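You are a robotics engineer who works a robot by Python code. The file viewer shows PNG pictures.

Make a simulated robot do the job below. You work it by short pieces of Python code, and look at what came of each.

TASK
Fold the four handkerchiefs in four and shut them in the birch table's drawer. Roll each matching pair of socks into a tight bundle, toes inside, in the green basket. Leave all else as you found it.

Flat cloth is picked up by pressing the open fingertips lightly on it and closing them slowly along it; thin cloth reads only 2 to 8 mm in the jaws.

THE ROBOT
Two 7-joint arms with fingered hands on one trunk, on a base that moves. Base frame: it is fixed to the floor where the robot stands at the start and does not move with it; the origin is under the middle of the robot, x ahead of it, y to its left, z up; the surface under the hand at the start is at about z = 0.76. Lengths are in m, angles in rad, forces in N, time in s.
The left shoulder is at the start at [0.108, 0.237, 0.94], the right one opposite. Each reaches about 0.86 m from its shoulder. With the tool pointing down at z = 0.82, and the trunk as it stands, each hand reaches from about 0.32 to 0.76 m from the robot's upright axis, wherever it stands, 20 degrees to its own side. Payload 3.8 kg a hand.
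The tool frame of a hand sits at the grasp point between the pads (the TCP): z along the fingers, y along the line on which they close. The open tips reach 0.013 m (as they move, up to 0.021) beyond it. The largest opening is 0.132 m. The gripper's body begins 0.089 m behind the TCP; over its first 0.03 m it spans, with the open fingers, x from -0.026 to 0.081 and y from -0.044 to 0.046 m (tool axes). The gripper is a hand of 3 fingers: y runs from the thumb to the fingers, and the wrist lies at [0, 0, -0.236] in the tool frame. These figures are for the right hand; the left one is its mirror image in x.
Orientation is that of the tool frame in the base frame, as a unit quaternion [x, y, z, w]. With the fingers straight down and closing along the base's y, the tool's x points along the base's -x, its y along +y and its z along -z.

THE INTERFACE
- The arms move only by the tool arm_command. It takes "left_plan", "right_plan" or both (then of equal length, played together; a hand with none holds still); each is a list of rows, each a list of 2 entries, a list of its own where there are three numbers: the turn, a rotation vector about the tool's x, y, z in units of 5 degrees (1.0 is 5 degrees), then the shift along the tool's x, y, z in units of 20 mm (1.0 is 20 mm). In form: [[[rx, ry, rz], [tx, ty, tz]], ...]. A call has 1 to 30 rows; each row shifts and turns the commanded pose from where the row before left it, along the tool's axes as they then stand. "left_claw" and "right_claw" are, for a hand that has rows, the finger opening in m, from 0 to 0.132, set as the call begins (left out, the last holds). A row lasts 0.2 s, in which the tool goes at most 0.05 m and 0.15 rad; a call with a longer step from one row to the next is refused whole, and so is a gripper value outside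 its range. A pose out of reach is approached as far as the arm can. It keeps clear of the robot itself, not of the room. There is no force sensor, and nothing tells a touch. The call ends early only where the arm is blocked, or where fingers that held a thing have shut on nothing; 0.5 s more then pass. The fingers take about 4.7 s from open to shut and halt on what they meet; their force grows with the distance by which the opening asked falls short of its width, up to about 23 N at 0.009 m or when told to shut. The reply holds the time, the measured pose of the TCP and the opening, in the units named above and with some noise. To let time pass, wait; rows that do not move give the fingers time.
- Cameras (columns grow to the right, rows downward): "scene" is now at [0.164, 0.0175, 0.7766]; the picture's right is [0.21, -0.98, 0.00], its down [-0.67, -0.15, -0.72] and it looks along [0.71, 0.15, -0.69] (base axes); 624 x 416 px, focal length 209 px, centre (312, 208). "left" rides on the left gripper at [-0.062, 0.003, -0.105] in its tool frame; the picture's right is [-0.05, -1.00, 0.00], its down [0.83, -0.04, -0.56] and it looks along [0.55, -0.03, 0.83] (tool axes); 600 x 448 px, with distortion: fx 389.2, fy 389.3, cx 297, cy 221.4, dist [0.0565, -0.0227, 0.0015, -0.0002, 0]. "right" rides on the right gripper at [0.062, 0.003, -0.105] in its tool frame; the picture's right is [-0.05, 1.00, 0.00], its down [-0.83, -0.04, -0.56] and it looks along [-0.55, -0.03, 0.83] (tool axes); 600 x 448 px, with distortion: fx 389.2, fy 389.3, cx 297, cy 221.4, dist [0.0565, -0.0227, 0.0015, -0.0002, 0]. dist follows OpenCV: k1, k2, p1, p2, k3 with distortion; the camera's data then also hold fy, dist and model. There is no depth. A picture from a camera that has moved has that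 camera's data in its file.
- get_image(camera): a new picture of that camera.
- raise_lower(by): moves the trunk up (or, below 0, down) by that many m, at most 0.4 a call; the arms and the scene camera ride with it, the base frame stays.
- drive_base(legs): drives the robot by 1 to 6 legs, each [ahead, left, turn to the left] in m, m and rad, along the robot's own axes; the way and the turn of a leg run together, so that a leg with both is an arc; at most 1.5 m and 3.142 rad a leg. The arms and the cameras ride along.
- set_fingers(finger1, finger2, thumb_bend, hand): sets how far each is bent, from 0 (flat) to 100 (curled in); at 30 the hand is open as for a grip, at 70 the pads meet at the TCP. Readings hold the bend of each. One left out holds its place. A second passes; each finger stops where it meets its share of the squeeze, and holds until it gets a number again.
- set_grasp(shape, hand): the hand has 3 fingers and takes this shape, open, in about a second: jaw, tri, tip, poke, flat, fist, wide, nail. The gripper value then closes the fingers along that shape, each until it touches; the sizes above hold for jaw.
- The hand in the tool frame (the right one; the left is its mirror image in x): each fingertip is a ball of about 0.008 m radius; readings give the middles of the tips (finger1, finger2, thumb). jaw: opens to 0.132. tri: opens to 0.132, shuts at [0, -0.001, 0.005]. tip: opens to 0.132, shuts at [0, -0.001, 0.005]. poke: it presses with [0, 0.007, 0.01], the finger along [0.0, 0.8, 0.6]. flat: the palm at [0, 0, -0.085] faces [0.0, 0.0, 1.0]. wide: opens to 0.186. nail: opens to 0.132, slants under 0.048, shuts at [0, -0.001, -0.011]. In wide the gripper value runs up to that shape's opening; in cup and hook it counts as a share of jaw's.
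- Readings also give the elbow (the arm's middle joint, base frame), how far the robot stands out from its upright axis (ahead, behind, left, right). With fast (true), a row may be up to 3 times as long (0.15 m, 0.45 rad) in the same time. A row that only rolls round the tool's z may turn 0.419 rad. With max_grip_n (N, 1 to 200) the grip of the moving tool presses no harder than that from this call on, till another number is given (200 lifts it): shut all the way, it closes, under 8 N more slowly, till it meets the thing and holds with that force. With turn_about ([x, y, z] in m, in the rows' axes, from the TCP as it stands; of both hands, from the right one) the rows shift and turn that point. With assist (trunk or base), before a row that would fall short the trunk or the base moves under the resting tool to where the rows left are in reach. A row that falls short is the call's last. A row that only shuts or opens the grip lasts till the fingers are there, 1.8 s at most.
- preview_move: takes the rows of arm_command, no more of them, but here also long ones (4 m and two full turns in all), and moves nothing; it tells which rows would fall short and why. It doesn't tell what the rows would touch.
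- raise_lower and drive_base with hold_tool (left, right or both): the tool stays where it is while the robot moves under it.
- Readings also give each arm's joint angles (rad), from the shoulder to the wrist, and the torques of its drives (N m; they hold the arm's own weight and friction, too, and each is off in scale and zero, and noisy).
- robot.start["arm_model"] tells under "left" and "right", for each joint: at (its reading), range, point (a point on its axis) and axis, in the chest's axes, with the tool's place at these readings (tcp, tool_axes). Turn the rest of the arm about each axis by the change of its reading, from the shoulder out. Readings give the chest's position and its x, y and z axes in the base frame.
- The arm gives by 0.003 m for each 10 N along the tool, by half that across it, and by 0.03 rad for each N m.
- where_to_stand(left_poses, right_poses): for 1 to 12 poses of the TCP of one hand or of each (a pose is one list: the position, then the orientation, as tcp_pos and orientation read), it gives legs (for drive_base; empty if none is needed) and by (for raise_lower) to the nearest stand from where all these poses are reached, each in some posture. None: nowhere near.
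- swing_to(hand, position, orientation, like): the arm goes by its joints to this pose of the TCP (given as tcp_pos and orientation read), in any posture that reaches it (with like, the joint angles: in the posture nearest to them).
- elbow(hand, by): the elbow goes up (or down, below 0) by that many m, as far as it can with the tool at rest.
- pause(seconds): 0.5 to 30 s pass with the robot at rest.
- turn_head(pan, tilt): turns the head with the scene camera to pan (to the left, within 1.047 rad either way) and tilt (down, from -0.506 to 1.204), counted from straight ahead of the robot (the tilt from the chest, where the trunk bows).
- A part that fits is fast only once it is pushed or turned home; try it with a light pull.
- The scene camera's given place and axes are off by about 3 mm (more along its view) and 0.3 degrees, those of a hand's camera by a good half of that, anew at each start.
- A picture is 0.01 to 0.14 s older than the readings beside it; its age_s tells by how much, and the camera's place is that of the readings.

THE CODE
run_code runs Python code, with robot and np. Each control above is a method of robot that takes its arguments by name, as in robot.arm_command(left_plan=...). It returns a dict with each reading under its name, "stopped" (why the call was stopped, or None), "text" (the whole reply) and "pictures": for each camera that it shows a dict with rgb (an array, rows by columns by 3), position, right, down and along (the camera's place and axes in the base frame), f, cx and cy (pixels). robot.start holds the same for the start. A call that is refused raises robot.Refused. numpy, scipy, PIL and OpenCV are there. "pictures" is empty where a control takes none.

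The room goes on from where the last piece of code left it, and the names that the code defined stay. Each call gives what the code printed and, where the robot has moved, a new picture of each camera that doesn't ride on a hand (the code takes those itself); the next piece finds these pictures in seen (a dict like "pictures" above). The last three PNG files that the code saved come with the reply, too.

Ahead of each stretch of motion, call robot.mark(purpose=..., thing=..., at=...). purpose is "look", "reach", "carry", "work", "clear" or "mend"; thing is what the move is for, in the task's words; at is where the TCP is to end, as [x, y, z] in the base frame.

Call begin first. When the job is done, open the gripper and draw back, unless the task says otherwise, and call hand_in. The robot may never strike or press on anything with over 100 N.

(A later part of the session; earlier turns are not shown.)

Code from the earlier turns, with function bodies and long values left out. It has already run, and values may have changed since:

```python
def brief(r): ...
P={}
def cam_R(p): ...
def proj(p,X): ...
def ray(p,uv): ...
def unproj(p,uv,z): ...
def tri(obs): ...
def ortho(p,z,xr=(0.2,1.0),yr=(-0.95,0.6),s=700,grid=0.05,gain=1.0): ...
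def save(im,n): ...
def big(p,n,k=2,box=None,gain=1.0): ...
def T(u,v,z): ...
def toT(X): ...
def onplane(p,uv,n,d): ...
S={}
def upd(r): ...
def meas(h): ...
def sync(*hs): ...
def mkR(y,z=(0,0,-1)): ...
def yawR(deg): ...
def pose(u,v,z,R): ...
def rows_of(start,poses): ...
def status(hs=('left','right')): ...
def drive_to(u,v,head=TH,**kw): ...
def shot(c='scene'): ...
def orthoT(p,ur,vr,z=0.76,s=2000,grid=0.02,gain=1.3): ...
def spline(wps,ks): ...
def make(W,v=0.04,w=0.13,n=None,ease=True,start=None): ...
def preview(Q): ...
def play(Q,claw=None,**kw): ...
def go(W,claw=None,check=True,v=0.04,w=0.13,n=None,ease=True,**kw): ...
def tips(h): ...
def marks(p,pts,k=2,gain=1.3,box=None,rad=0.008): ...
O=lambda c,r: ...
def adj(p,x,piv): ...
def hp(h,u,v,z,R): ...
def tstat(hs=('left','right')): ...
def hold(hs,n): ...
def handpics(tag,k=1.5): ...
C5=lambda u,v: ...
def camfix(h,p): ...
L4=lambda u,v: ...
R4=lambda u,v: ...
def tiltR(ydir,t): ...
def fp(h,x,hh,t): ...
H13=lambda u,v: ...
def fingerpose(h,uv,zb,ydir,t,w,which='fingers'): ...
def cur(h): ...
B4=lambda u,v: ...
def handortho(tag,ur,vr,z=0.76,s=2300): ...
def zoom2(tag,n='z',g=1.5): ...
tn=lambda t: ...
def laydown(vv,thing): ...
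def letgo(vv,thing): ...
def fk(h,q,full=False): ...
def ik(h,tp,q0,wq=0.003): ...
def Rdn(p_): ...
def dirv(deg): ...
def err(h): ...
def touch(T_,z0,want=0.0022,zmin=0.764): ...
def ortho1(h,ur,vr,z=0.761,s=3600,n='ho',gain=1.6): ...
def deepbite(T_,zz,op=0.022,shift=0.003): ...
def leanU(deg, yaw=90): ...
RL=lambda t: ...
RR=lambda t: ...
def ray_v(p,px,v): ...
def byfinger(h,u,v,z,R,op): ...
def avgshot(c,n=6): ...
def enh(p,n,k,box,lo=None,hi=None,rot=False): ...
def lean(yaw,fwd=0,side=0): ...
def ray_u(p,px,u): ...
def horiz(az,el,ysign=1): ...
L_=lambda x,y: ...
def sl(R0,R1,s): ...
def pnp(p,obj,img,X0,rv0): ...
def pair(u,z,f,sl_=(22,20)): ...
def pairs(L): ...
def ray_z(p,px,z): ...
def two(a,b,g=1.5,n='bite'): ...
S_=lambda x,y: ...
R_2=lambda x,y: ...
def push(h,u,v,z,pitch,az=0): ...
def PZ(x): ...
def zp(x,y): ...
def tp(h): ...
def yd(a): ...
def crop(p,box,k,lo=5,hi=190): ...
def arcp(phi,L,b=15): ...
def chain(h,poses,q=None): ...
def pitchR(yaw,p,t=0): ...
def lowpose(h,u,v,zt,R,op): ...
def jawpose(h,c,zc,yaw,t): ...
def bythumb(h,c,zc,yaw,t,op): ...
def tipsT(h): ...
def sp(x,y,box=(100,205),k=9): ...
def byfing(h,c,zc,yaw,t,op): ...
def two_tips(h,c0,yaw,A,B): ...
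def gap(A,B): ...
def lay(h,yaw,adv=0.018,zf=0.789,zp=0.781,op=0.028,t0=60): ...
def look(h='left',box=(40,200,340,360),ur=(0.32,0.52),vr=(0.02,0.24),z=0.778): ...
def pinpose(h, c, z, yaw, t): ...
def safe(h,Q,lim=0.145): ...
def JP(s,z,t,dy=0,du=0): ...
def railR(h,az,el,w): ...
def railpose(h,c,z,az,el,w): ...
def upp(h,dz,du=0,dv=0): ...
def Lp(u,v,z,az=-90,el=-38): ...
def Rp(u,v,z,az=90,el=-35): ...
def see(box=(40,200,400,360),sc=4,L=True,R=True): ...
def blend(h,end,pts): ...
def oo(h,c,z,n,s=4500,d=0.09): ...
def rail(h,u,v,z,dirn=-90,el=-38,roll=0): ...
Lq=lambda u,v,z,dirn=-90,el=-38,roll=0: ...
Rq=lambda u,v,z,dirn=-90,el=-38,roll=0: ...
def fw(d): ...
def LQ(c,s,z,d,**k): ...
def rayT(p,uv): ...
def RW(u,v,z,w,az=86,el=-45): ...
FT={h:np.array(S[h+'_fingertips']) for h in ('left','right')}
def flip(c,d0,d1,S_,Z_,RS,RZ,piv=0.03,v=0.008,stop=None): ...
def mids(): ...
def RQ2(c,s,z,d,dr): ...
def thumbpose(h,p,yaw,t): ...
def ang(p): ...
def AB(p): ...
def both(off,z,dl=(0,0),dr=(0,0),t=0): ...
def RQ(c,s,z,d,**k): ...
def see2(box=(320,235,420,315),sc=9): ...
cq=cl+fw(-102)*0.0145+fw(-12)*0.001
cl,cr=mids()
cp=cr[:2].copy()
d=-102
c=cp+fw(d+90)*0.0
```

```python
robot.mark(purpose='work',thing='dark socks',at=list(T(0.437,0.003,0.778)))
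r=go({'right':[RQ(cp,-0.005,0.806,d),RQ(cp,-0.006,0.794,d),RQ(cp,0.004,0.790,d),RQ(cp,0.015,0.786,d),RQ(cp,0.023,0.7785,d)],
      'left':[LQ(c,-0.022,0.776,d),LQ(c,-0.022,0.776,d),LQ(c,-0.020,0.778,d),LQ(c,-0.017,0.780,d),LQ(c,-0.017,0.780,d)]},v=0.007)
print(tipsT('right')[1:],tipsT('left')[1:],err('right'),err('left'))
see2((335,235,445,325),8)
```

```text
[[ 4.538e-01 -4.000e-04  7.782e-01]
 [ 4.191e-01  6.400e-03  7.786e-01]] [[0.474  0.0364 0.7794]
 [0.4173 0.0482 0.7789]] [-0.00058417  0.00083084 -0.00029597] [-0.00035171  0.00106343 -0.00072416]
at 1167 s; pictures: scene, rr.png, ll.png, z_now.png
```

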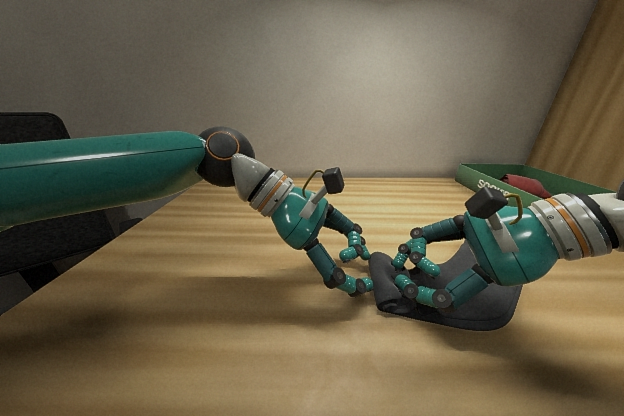

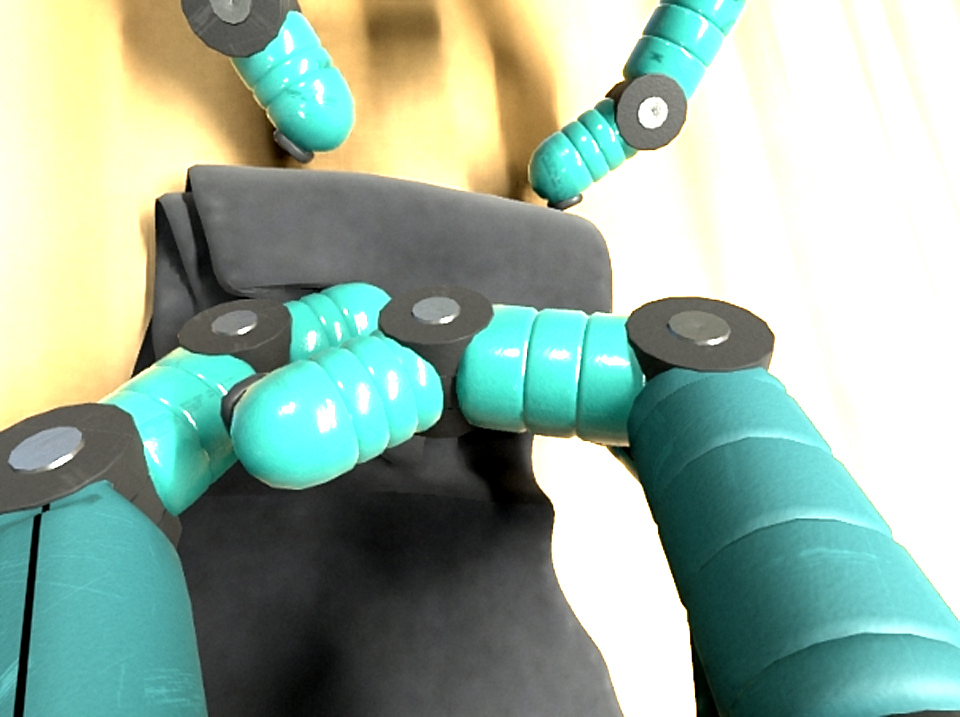

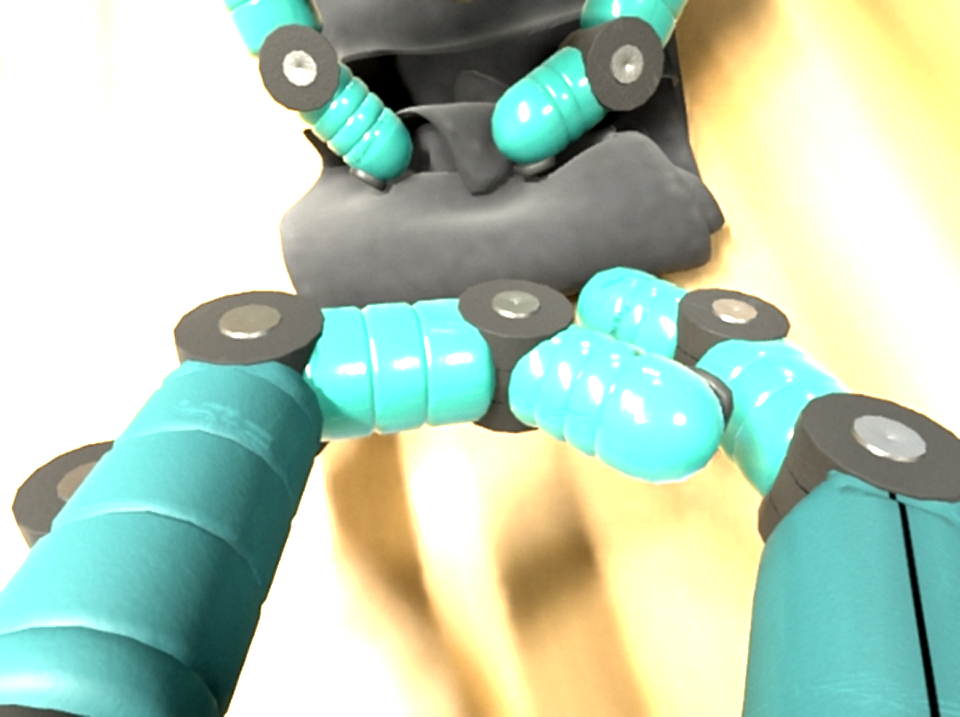

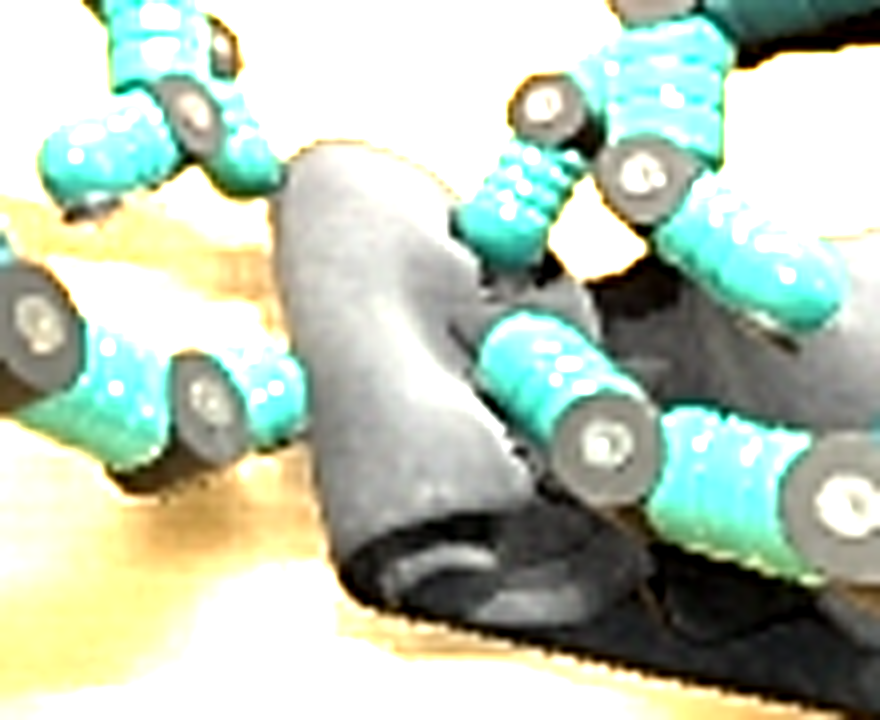

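```python
cl,cr=mids();cp=cr[:2].copy();c=cp+fw(d+90)*0.001;print(cp)
r=go({'left':[LQ(c,-0.044,0.774,d),LQ(c,-0.041,0.7688,d),LQ(c,-0.032,0.7692,d),LQ(c,-0.026,0.776,d),LQ(c,-0.019,0.785,d),LQ(c,-0.011,0.793,d)]},v=0.008)
print(tipsT('right')[1:],tipsT('left')[1:],err('right'),err('left'))
see2((345,235,455,325),8)
```

```text
[0.43645 0.003  ]
[[ 4.523e-01 -3.000e-04  7.791e-01]
 [ 4.189e-01  6.300e-03  7.788e-01]] [[0.4679 0.0079 0.7932]
 [0.4112 0.0196 0.7927]] [-0.00076504  0.00069936 -0.00019597] [-9.71296954e-04  6.02547624e-04  7.58358541e-05]
at 1170 s; pictures: scene, rr.png, ll.png, z_now.png
```

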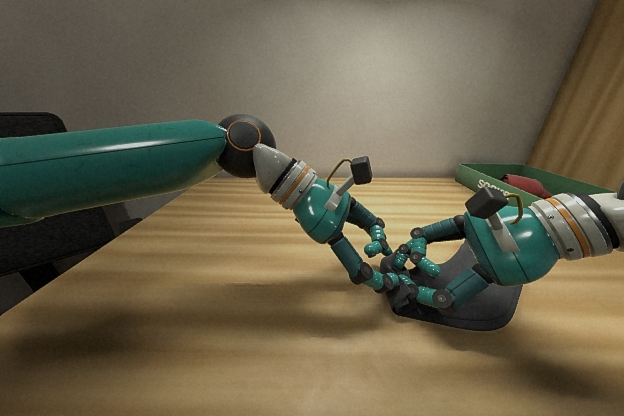

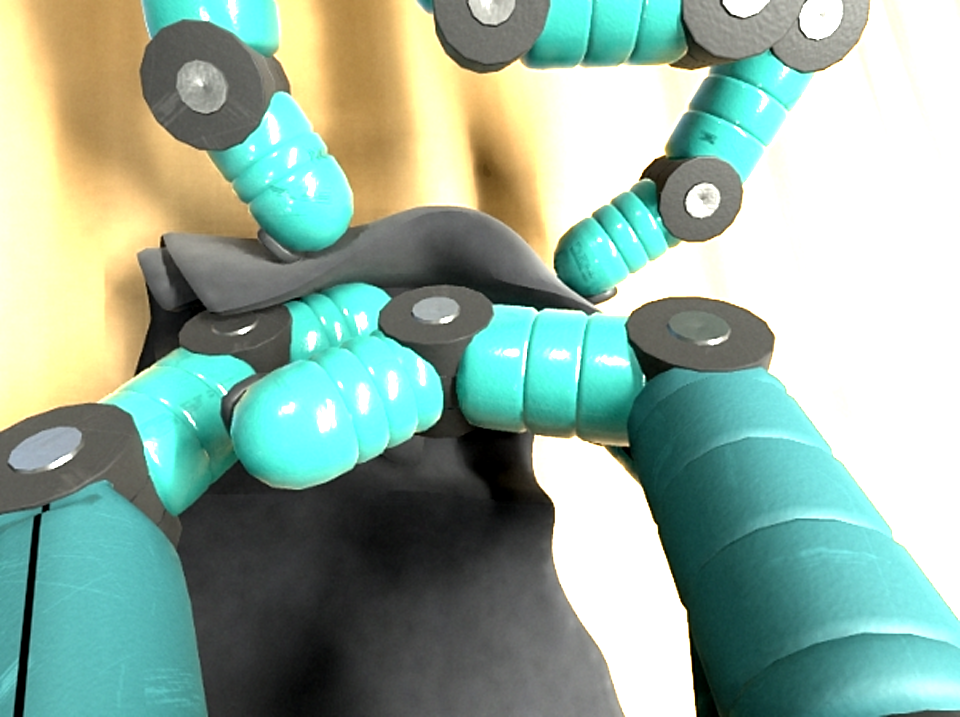

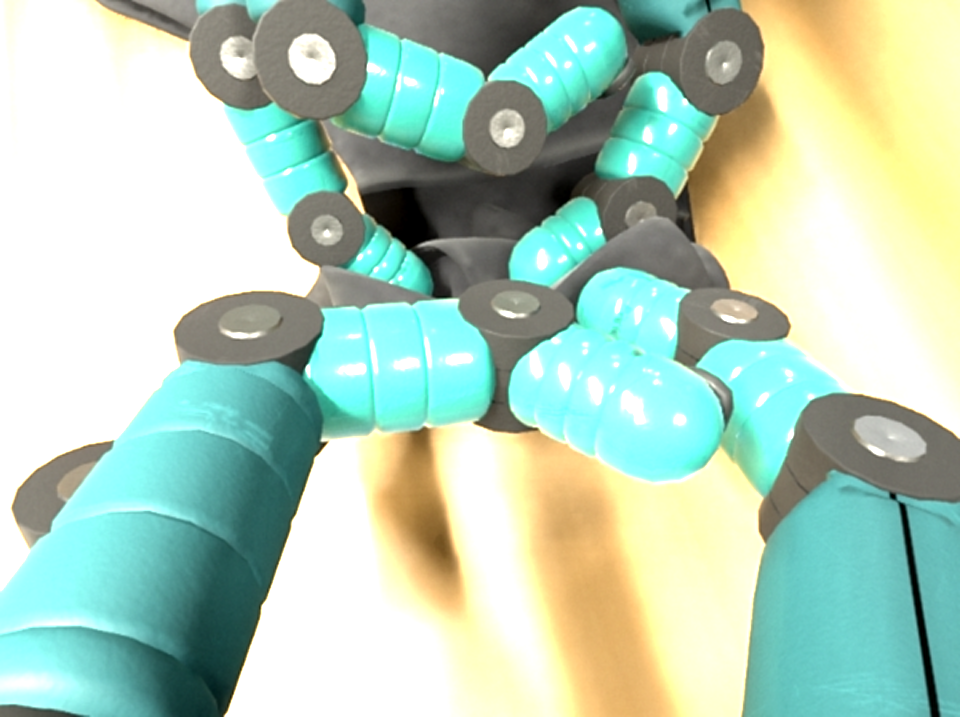

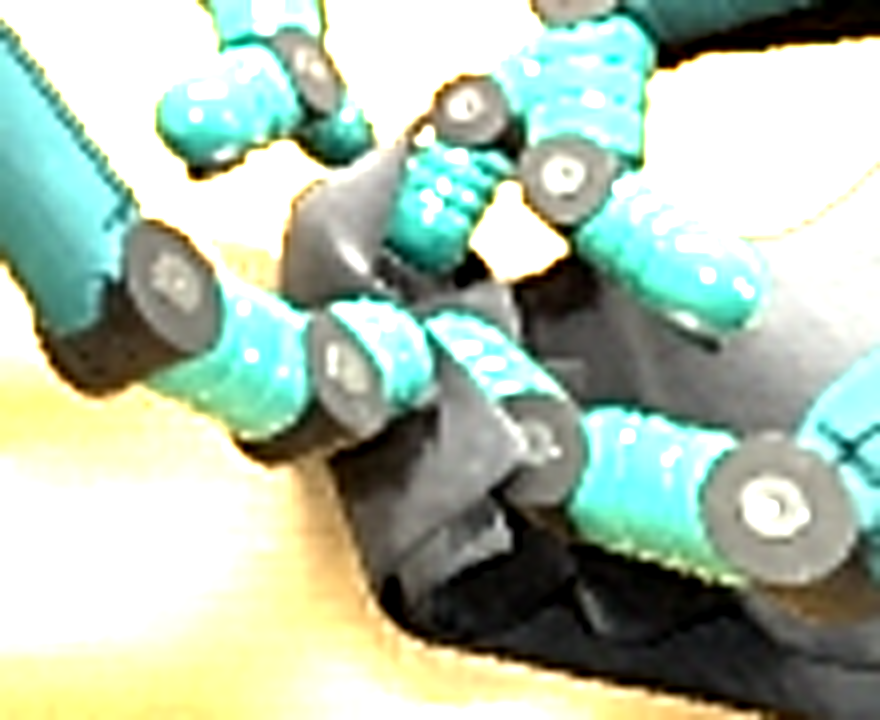

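```python
r=go({'right':[RQ(cp,0.005,0.7825,d),RQ(cp,0.016,0.784,d),RQ(cp,0.030,0.786,d),RQ(cp,0.040,0.797,d)],
      'left':[LQ(c,-0.008,0.7935,d),LQ(c,-0.001,0.7925,d),LQ(c,0.008,0.789,d),LQ(c,0.012,0.783,d)]},v=0.006)
print(tipsT('right')[1:],tipsT('left')[1:],err('right'),err('left'))
see2((350,240,470,335),8)
```

```text
[[ 0.4437 -0.0386  0.7973]
 [ 0.4103 -0.0319  0.7969]] [[ 0.4638 -0.0151  0.7827]
 [ 0.4071 -0.0034  0.7822]] [-0.00066971  0.00114052 -0.00049597] [-0.00027137  0.00011784 -0.00042416]
at 1173 s; pictures: scene, rr.png, ll.png, z_now.png
```

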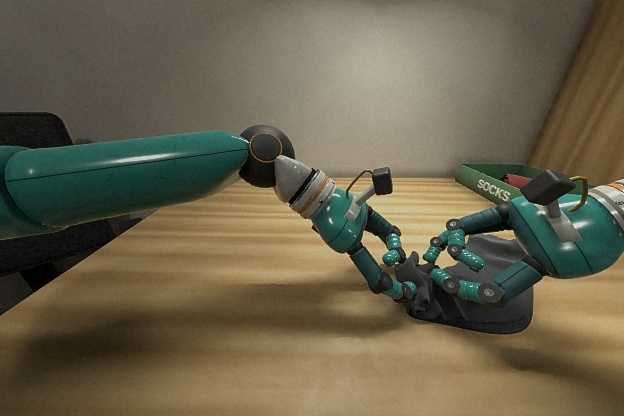

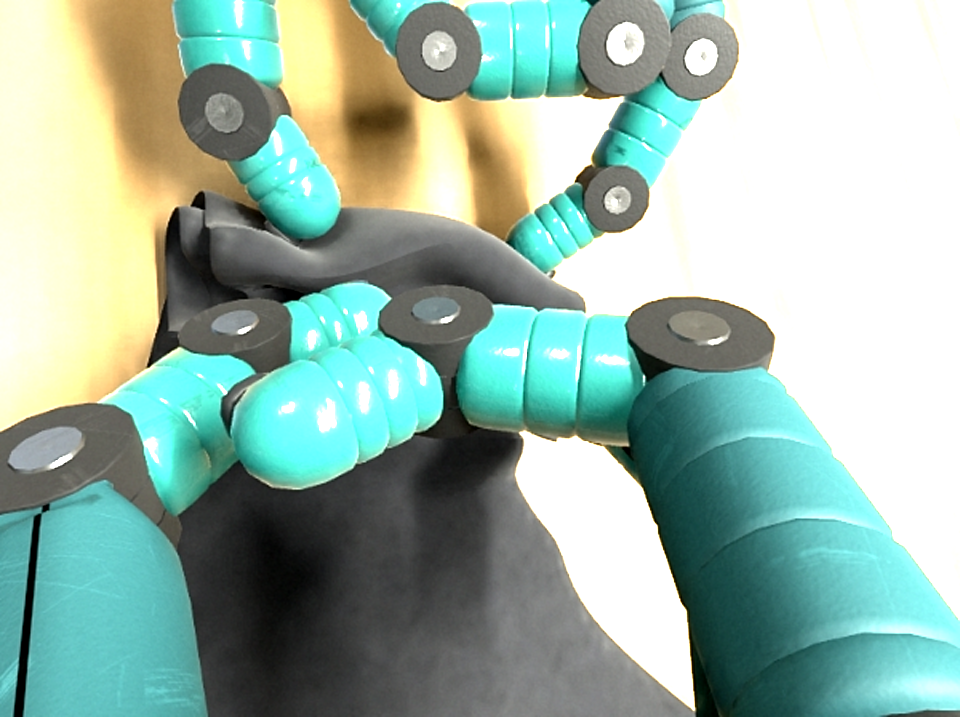

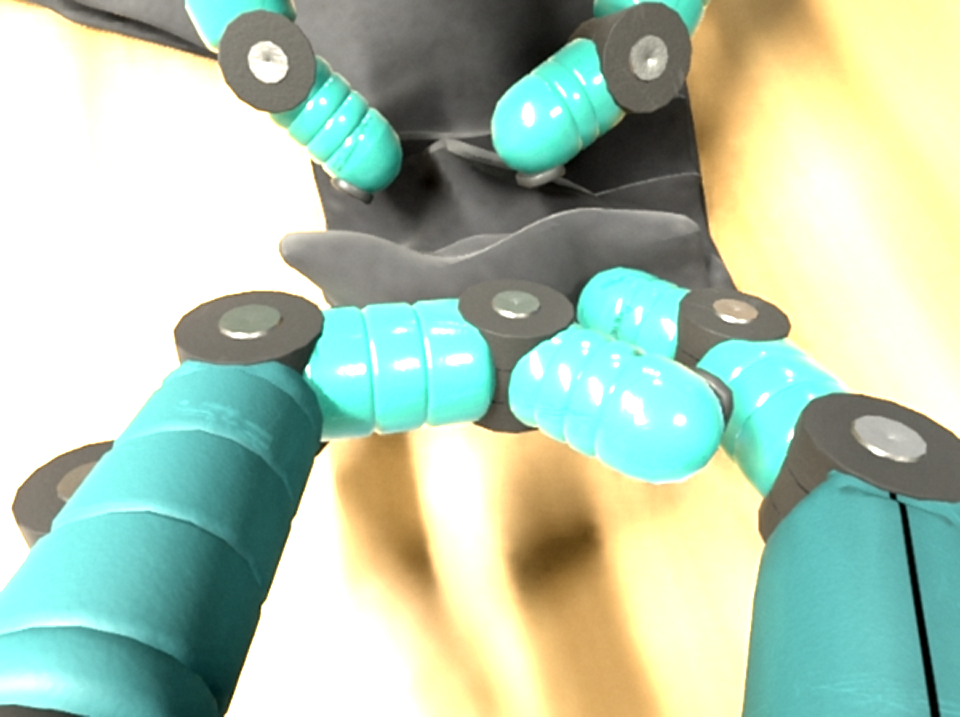

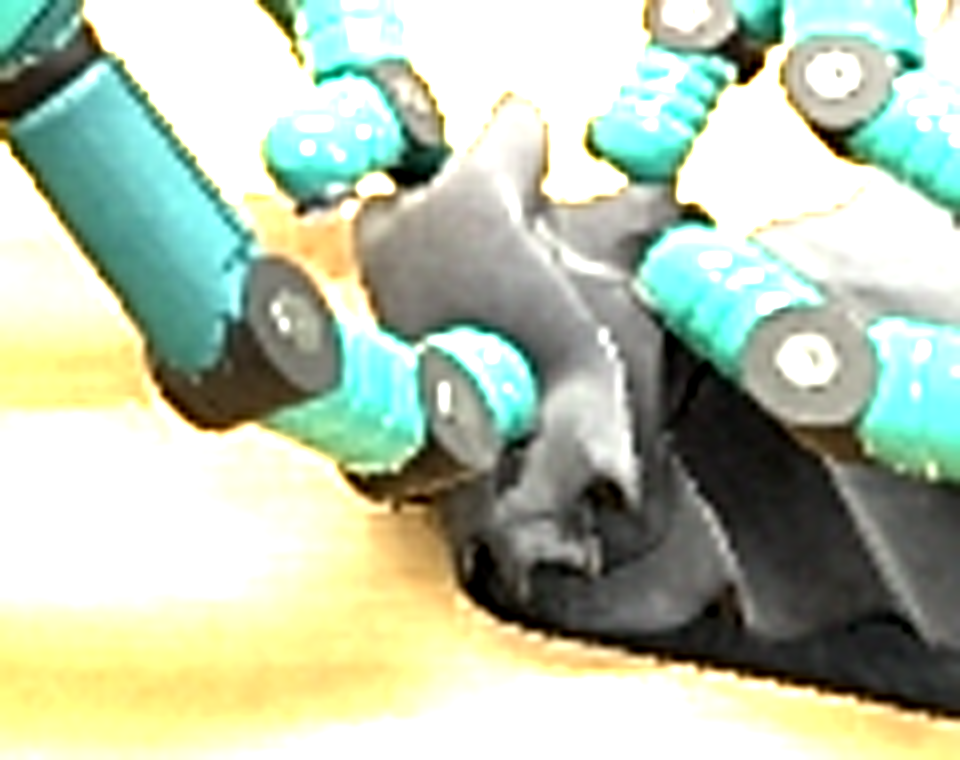

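```python
cl,cr=mids()
r=go({'right':[RQ(cr[:2],0.004,0.812,d)]},claw={'right':0.013},n=10)
print(np.array(S['right_fingertips']),S['right_bend'])
r=upd(robot.set_fingers(finger1=100,finger2=69,hand='right'))
r=upd(robot.pause(seconds=0.8))
FT['right']=np.array(S['right_fingertips']);print(FT['right'],S['right_bend'],np.linalg.norm(FT['right'][1]-FT['right'][2]))
print(tipsT('right'))
oo('left',(0.43,-0.025),0.782,'o_l',4500,0.09)
oo('right',(0.43,-0.025),0.782,'o_r',4500,0.09)
```

```text
[[ 0.0125  0.0142  0.0059]
 [-0.0121  0.0145  0.0055]
 [ 0.0002 -0.0161  0.0043]] [66.0, 67.0, 66.0]
[[ 0.0122 -0.0169 -0.0173]
 [-0.0117  0.0096  0.0045]
 [-0.0002 -0.018   0.0056]] [86.0, 69.0, 66.0] 0.029920227271864094
[[ 0.4053 -0.0384  0.8325]
 [ 0.4424 -0.0423  0.8135]
 [ 0.4151 -0.0306  0.8096]]
at 1179 s; pictures: scene, o_l.png, o_r.png
```

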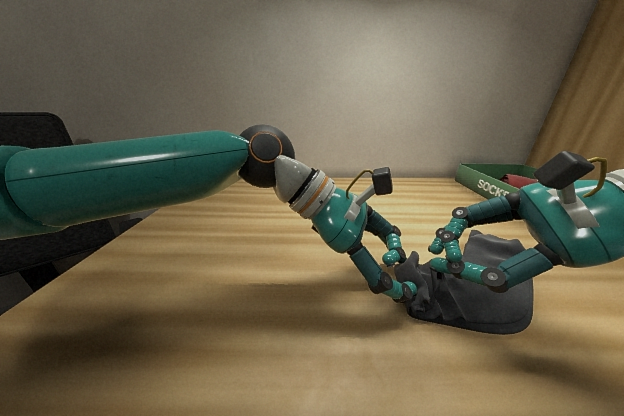

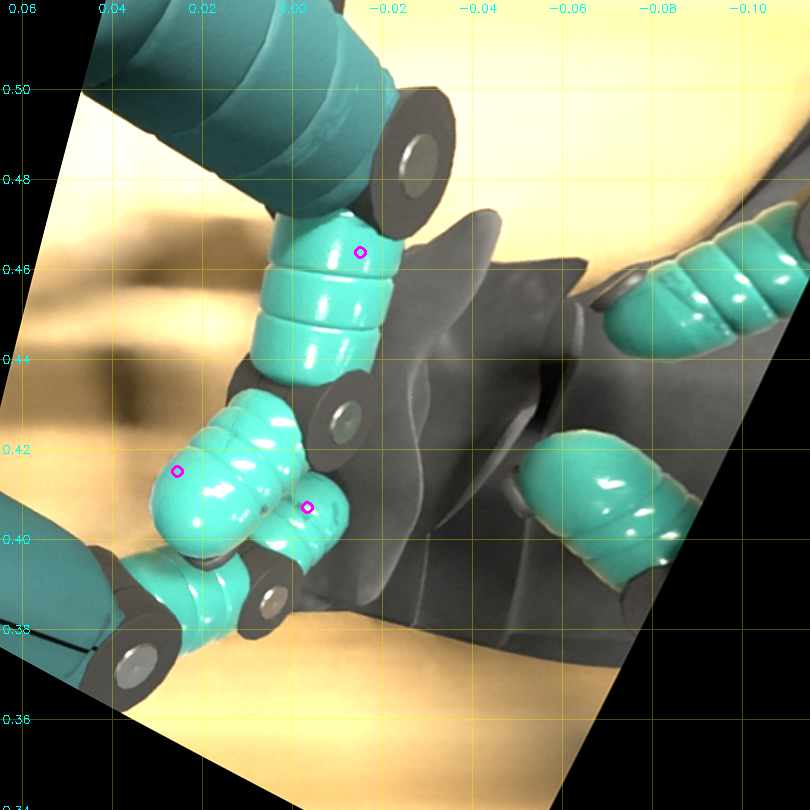

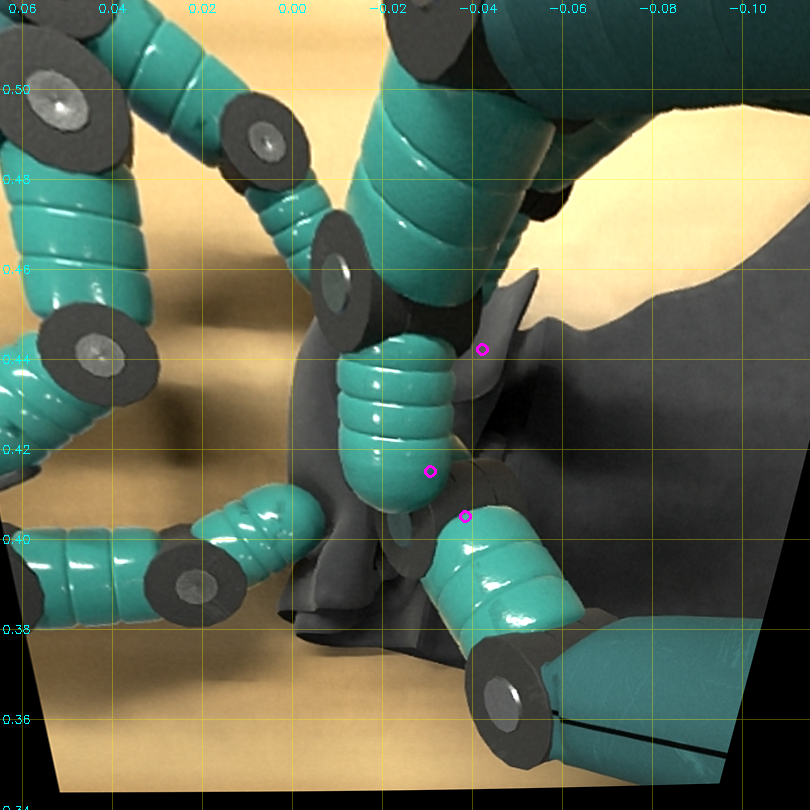

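```python
r=upd(robot.set_fingers(finger1=100,hand='right'))
print(np.array(S['right_fingertips']),S['right_bend']);print(r['text'][-700:])
```

```text
[[ 0.0117 -0.022  -0.0345]
 [-0.0117  0.0096  0.0045]
 [ 0.001  -0.0157  0.0041]] [96.0, 69.0, 67.0]
, -0.1182, 0.8204]
right_orientation: [0.663, 0.604, 0.433, -0.091]
right_opening: 0.0268
right_shape: fingers
right_bend: [96.0, 69.0, 67.0]
right_fingertips: [[0.0117, -0.022, -0.0345], [-0.0117, 0.0096, 0.0045], [0.001, -0.0157, 0.0041]]
right_joint angles: [0.674, 1.522, -0.808, 2.25, 1.536, -0.311, 0.613]
right_joint torques: [5.95, 9.52, 6.14, 2.06, 0.07, 0.65, 0.1]
right_elbow: [0.098, -0.4509, 1.0808]
trunk travel left (down, up): [-0.419, 0.062]
robot x, y, heading: [0.0386, 0.1158, -0.17]
stands out: [0.5, 0.28, 0.39, 0.62]
chest position: [0.0671, 0.1125, 1.1214]
chest axes: [[0.9205, -0.1546, -0.3589], [0.1656, 0.9862, 0.0], [0.354, -0.0594, 0.9334]]
head pan, tilt: [0.002, 0.45]
at 1181 s; pictures: scene
```

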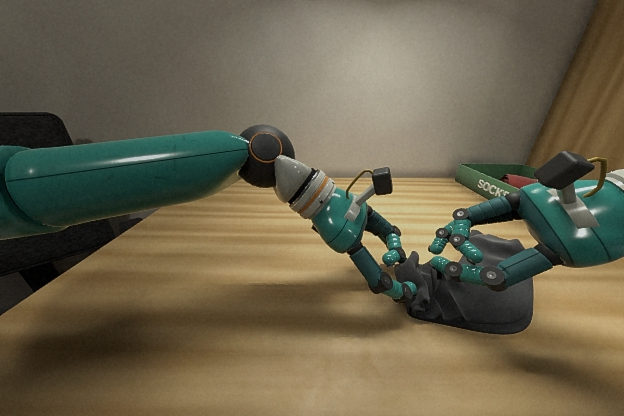

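```python
FT['right']=np.array(S['right_fingertips'])
cl,cr=mids();cl=cl[:2];print(cl,cr)
robot.mark(purpose='work',thing='dark socks',at=list(T(0.434,-0.016,0.783)))
r=go({'right':[RQ(cl,0.016,0.812,d),RQ(cl,0.006,0.804,d),RQ(cl,0.006,0.793,d),RQ(cl,0.009,0.783,d)]},v=0.008)
print(np.array(S['right_fingertips']),tipsT('right')[1:],tipsT('left')[1:],err('right'),err('left'))
see2((350,240,470,335),8)
```

```text
[ 0.43545 -0.00915] [ 0.4294 -0.0367  0.8129]
[[ 0.0112 -0.0208 -0.0438]
 [-0.0117  0.0096  0.0045]
 [ 0.001  -0.0157  0.0041]] [[ 0.4468 -0.0192  0.7835]
 [ 0.4191 -0.0133  0.7836]] [[ 0.4638 -0.015   0.7826]
 [ 0.4071 -0.0033  0.7821]] [-0.00055374  0.00169667  0.00050405] [-0.00028778  0.00021648 -0.00052416]
at 1183 s; pictures: scene, rr.png, ll.png, z_now.png
```

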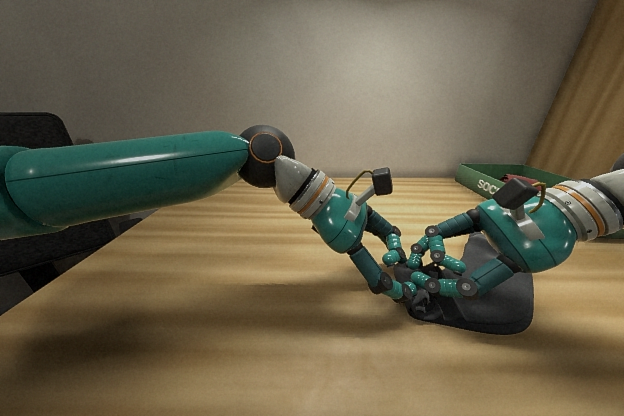

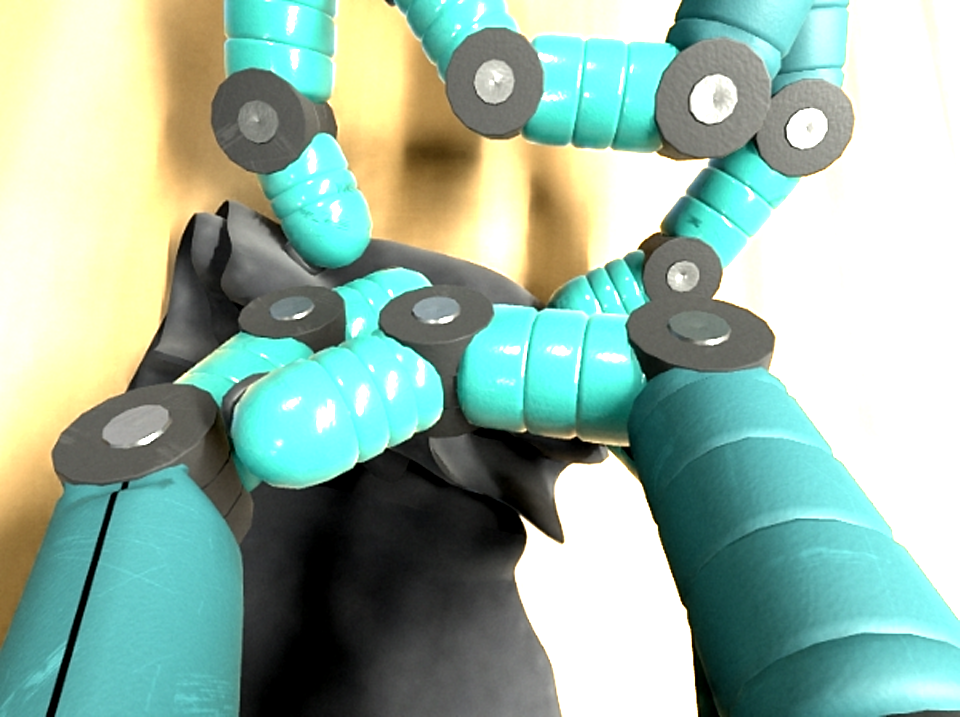

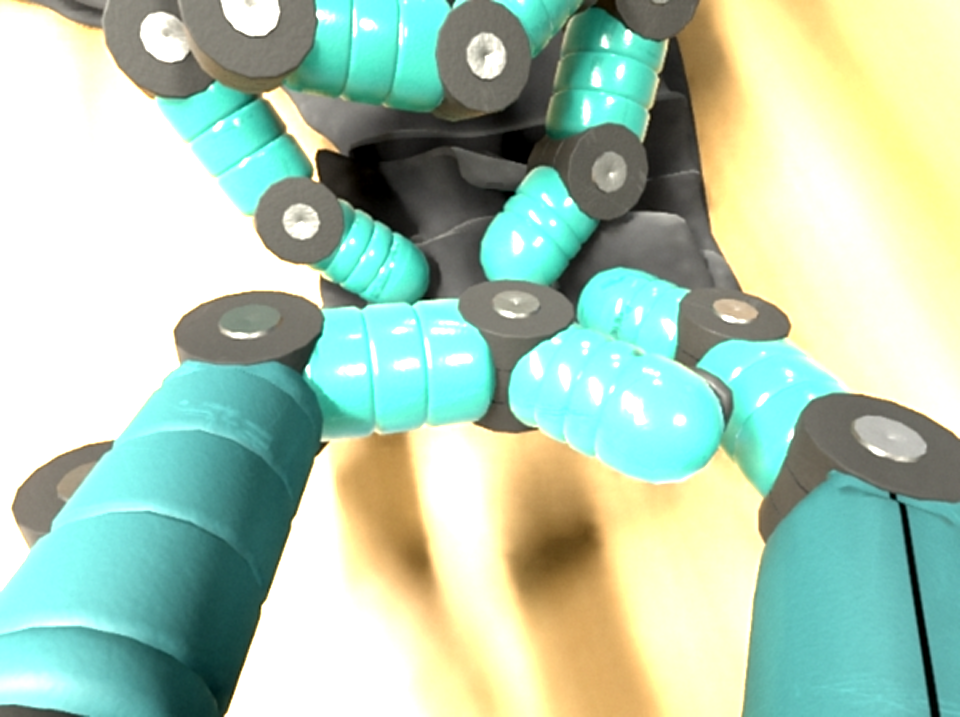

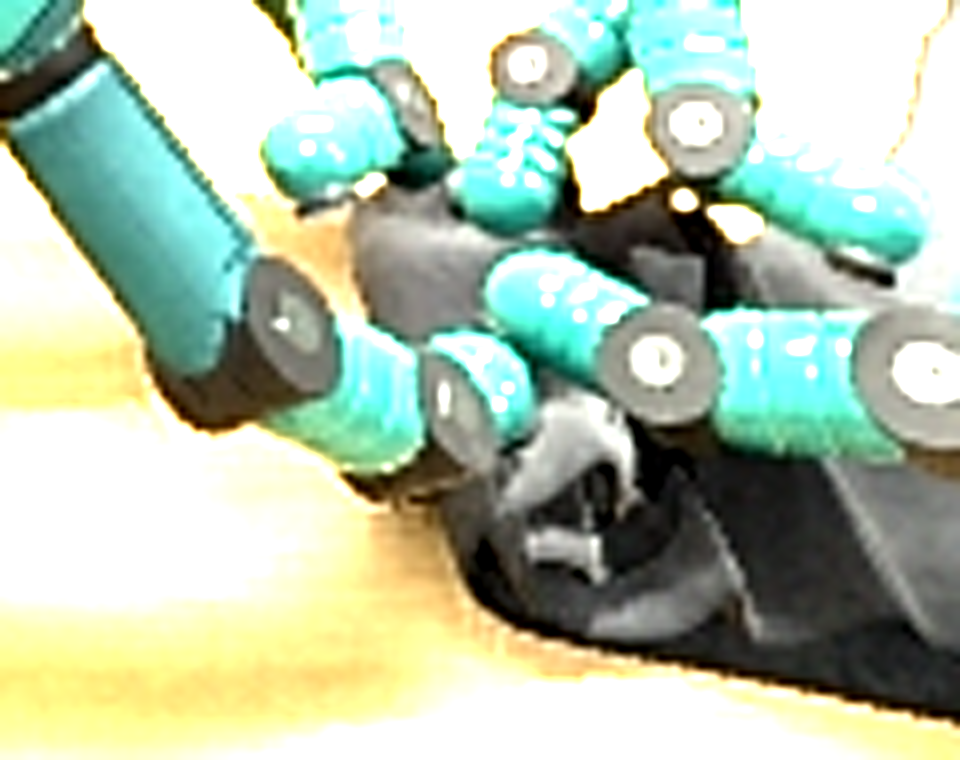

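```python
cq=cl+fw(d)*0.009
r=go({'left':[LQ(cl,-0.005,0.792,d),LQ(cl,-0.028,0.796,d),LQ(cl,-0.052,0.785,d),LQ(cl,-0.056,0.7688,d)],'right':[RQ(cq,0,0.7828,d),RQ(cq,-0.006,0.7828,d),RQ(cq,-0.019,0.7828,d),RQ(cq,-0.025,0.7828,d)]},v=0.011)
print(tipsT('right')[1:],tipsT('left')[1:],err('right'),err('left'))
P['a2']=avgshot('right',3);enh(P['a2'],'rr',1.6,(0,0,600,448),lo=8,hi=95)
oo('left',(0.435,0.01),0.772,'o_l',4500,0.09)
P['b']=avgshot('scene',6);enh(P['b'],'z_now',5,(335,225,545,340),lo=8,hi=80)
```

```text
[[0.4519 0.0047 0.783 ]
 [0.4242 0.0106 0.783 ]] [[0.4751 0.0393 0.7694]
 [0.4184 0.0509 0.7689]] [-0.00071577  0.00119483  0.00020405] [-1.20750653e-03 -7.33347078e-05  4.75835854e-04]
at 1185 s; pictures: scene, rr.png, o_l.png, z_now.png
```

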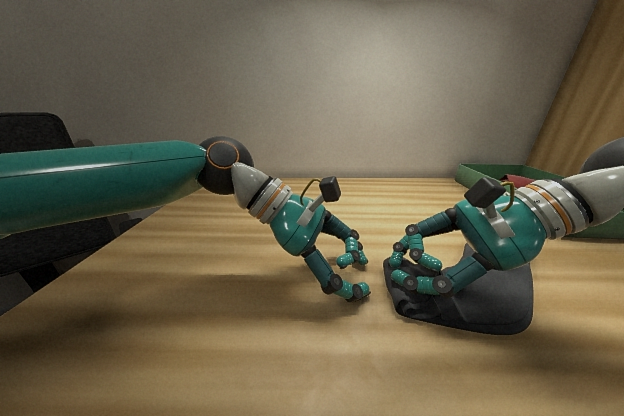

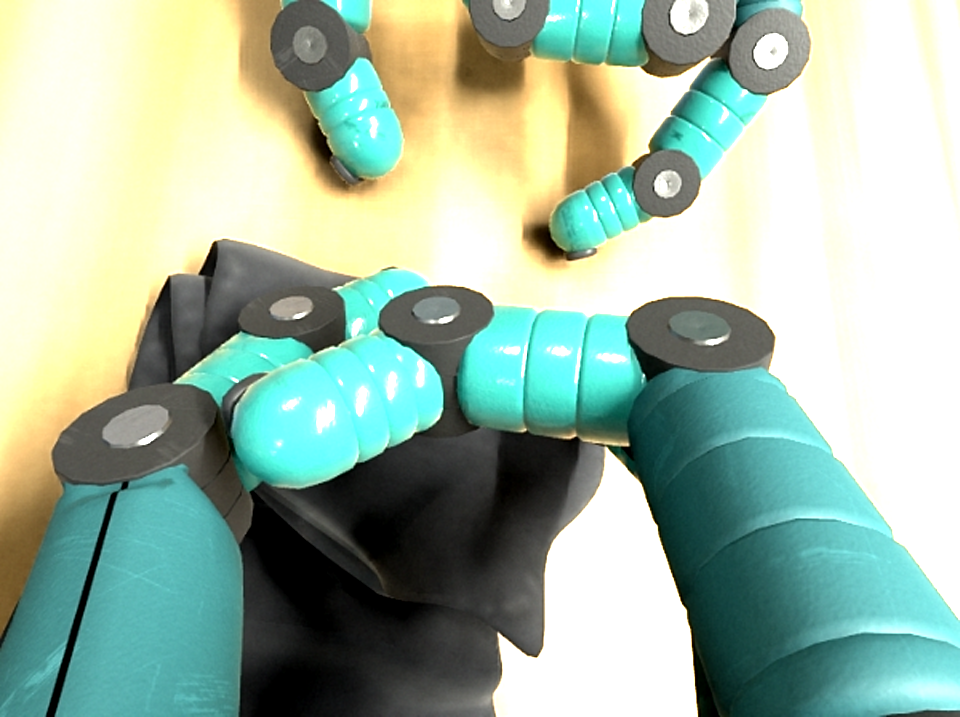

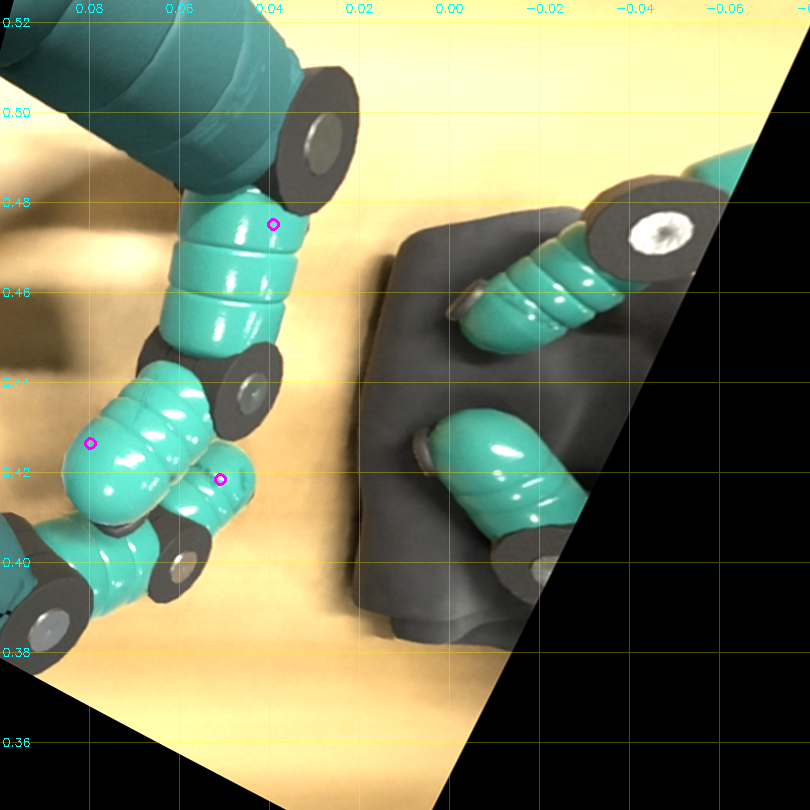

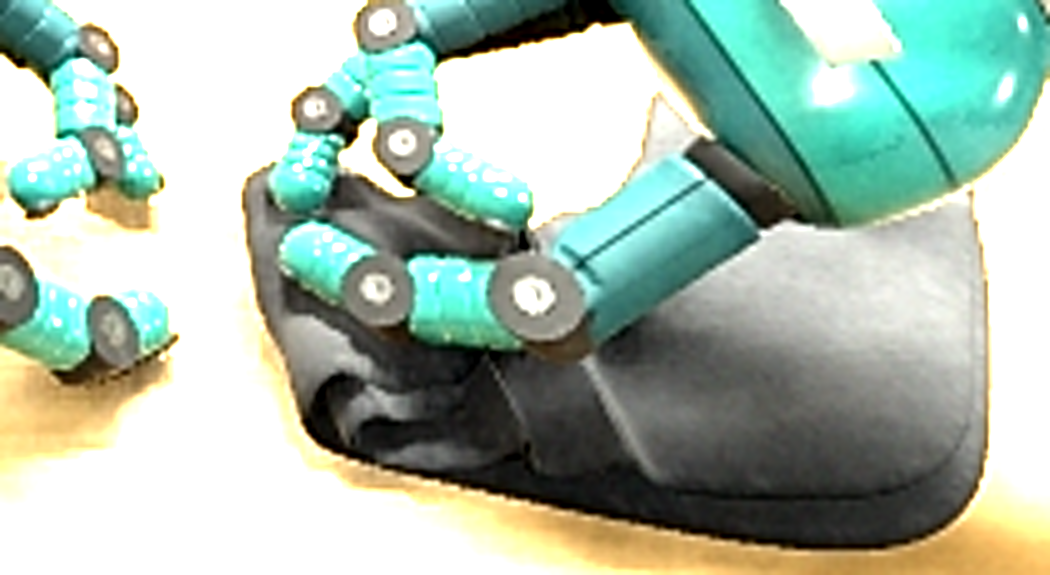

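```python
im=ortho1('right',(0.34,0.52),(-0.12,0.06),z=0.772,s=4500,n=None,gain=2.6);save(im,'o_r')
im=orthoT(P['b'],(0.33,0.62),(-0.32,0.08),z=0.762,s=2500,grid=0.02,gain=2.0);save(im,'o_s')
```

```text
at 1185 s; pictures: o_r.png, o_s.png
```

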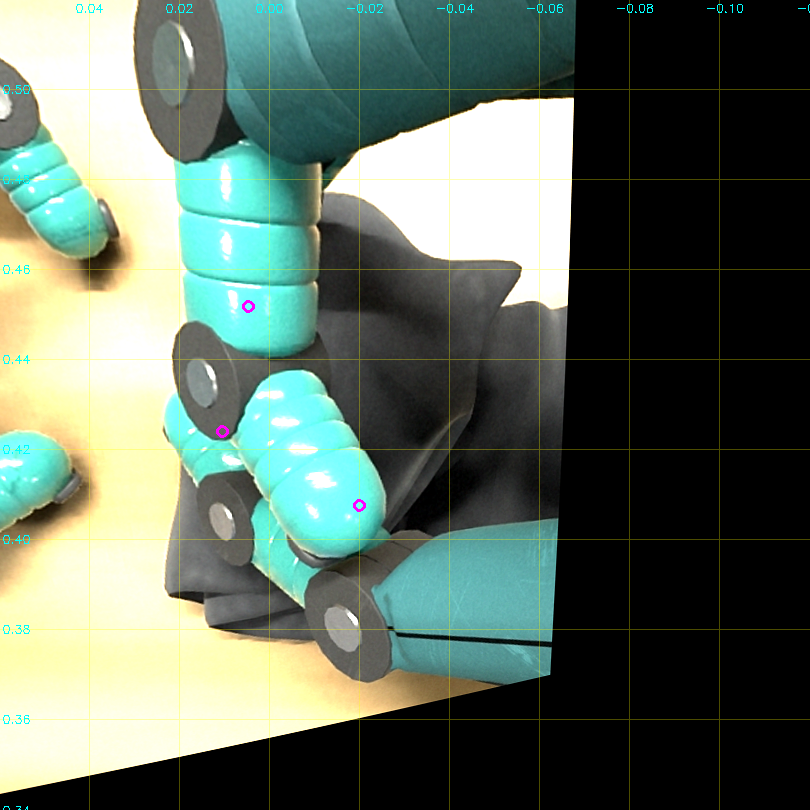

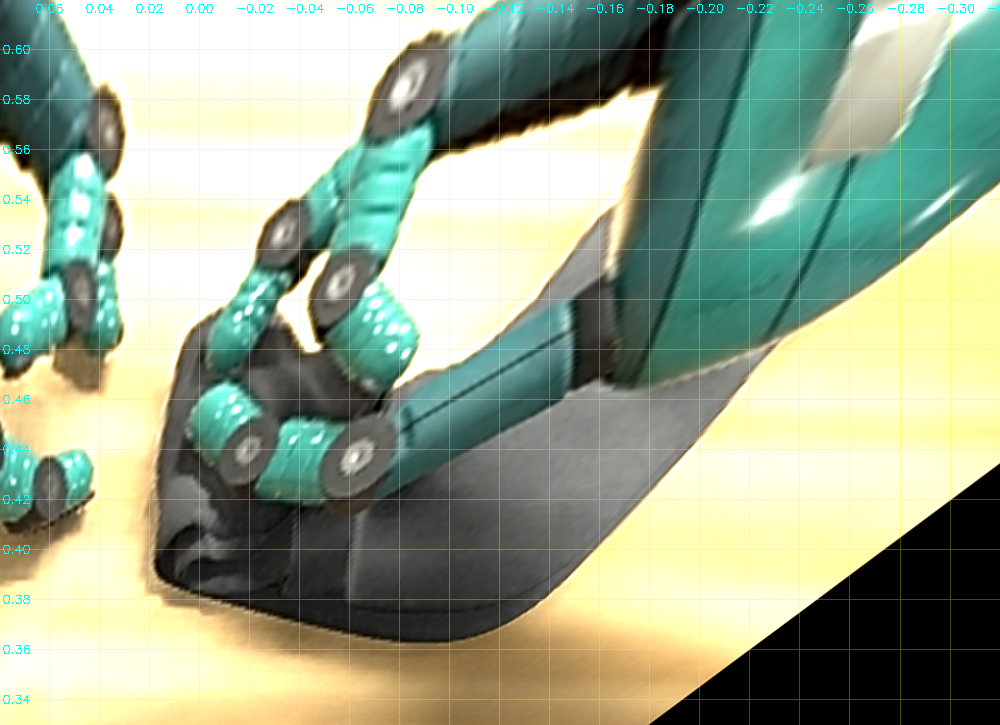

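```python
d=-98;cF=np.array([0.4305,0.0165]);cp=np.array([0.432,-0.027])
cl,cr=mids()
r=go({'left':[LQ(cF,-0.018,0.7705,-100),LQ(cF,-0.009,0.774,d)]},v=0.009)
r=go({'right':[RQ(cr[:2],0.002,0.791,-101),Rq(0.435,-0.010,0.794,-100),Rq(cp[0],cp[1]+0.002,0.788,d),Rq(cp[0],cp[1],0.7765,d)]},v=0.009)
print(tipsT('right')[1:],tipsT('left')[1:],err('right'),err('left'))
see2((355,240,475,335),8)
```

```text
[[ 0.4453 -0.0275  0.7775]
 [ 0.4173 -0.0235  0.7776]] [[0.4602 0.0216 0.7735]
 [0.4028 0.0291 0.7734]] [-0.00066278  0.00151438  0.00100405] [-0.00109295  0.00028804 -0.00042416]
at 1189 s; pictures: scene, rr.png, ll.png, z_now.png
```

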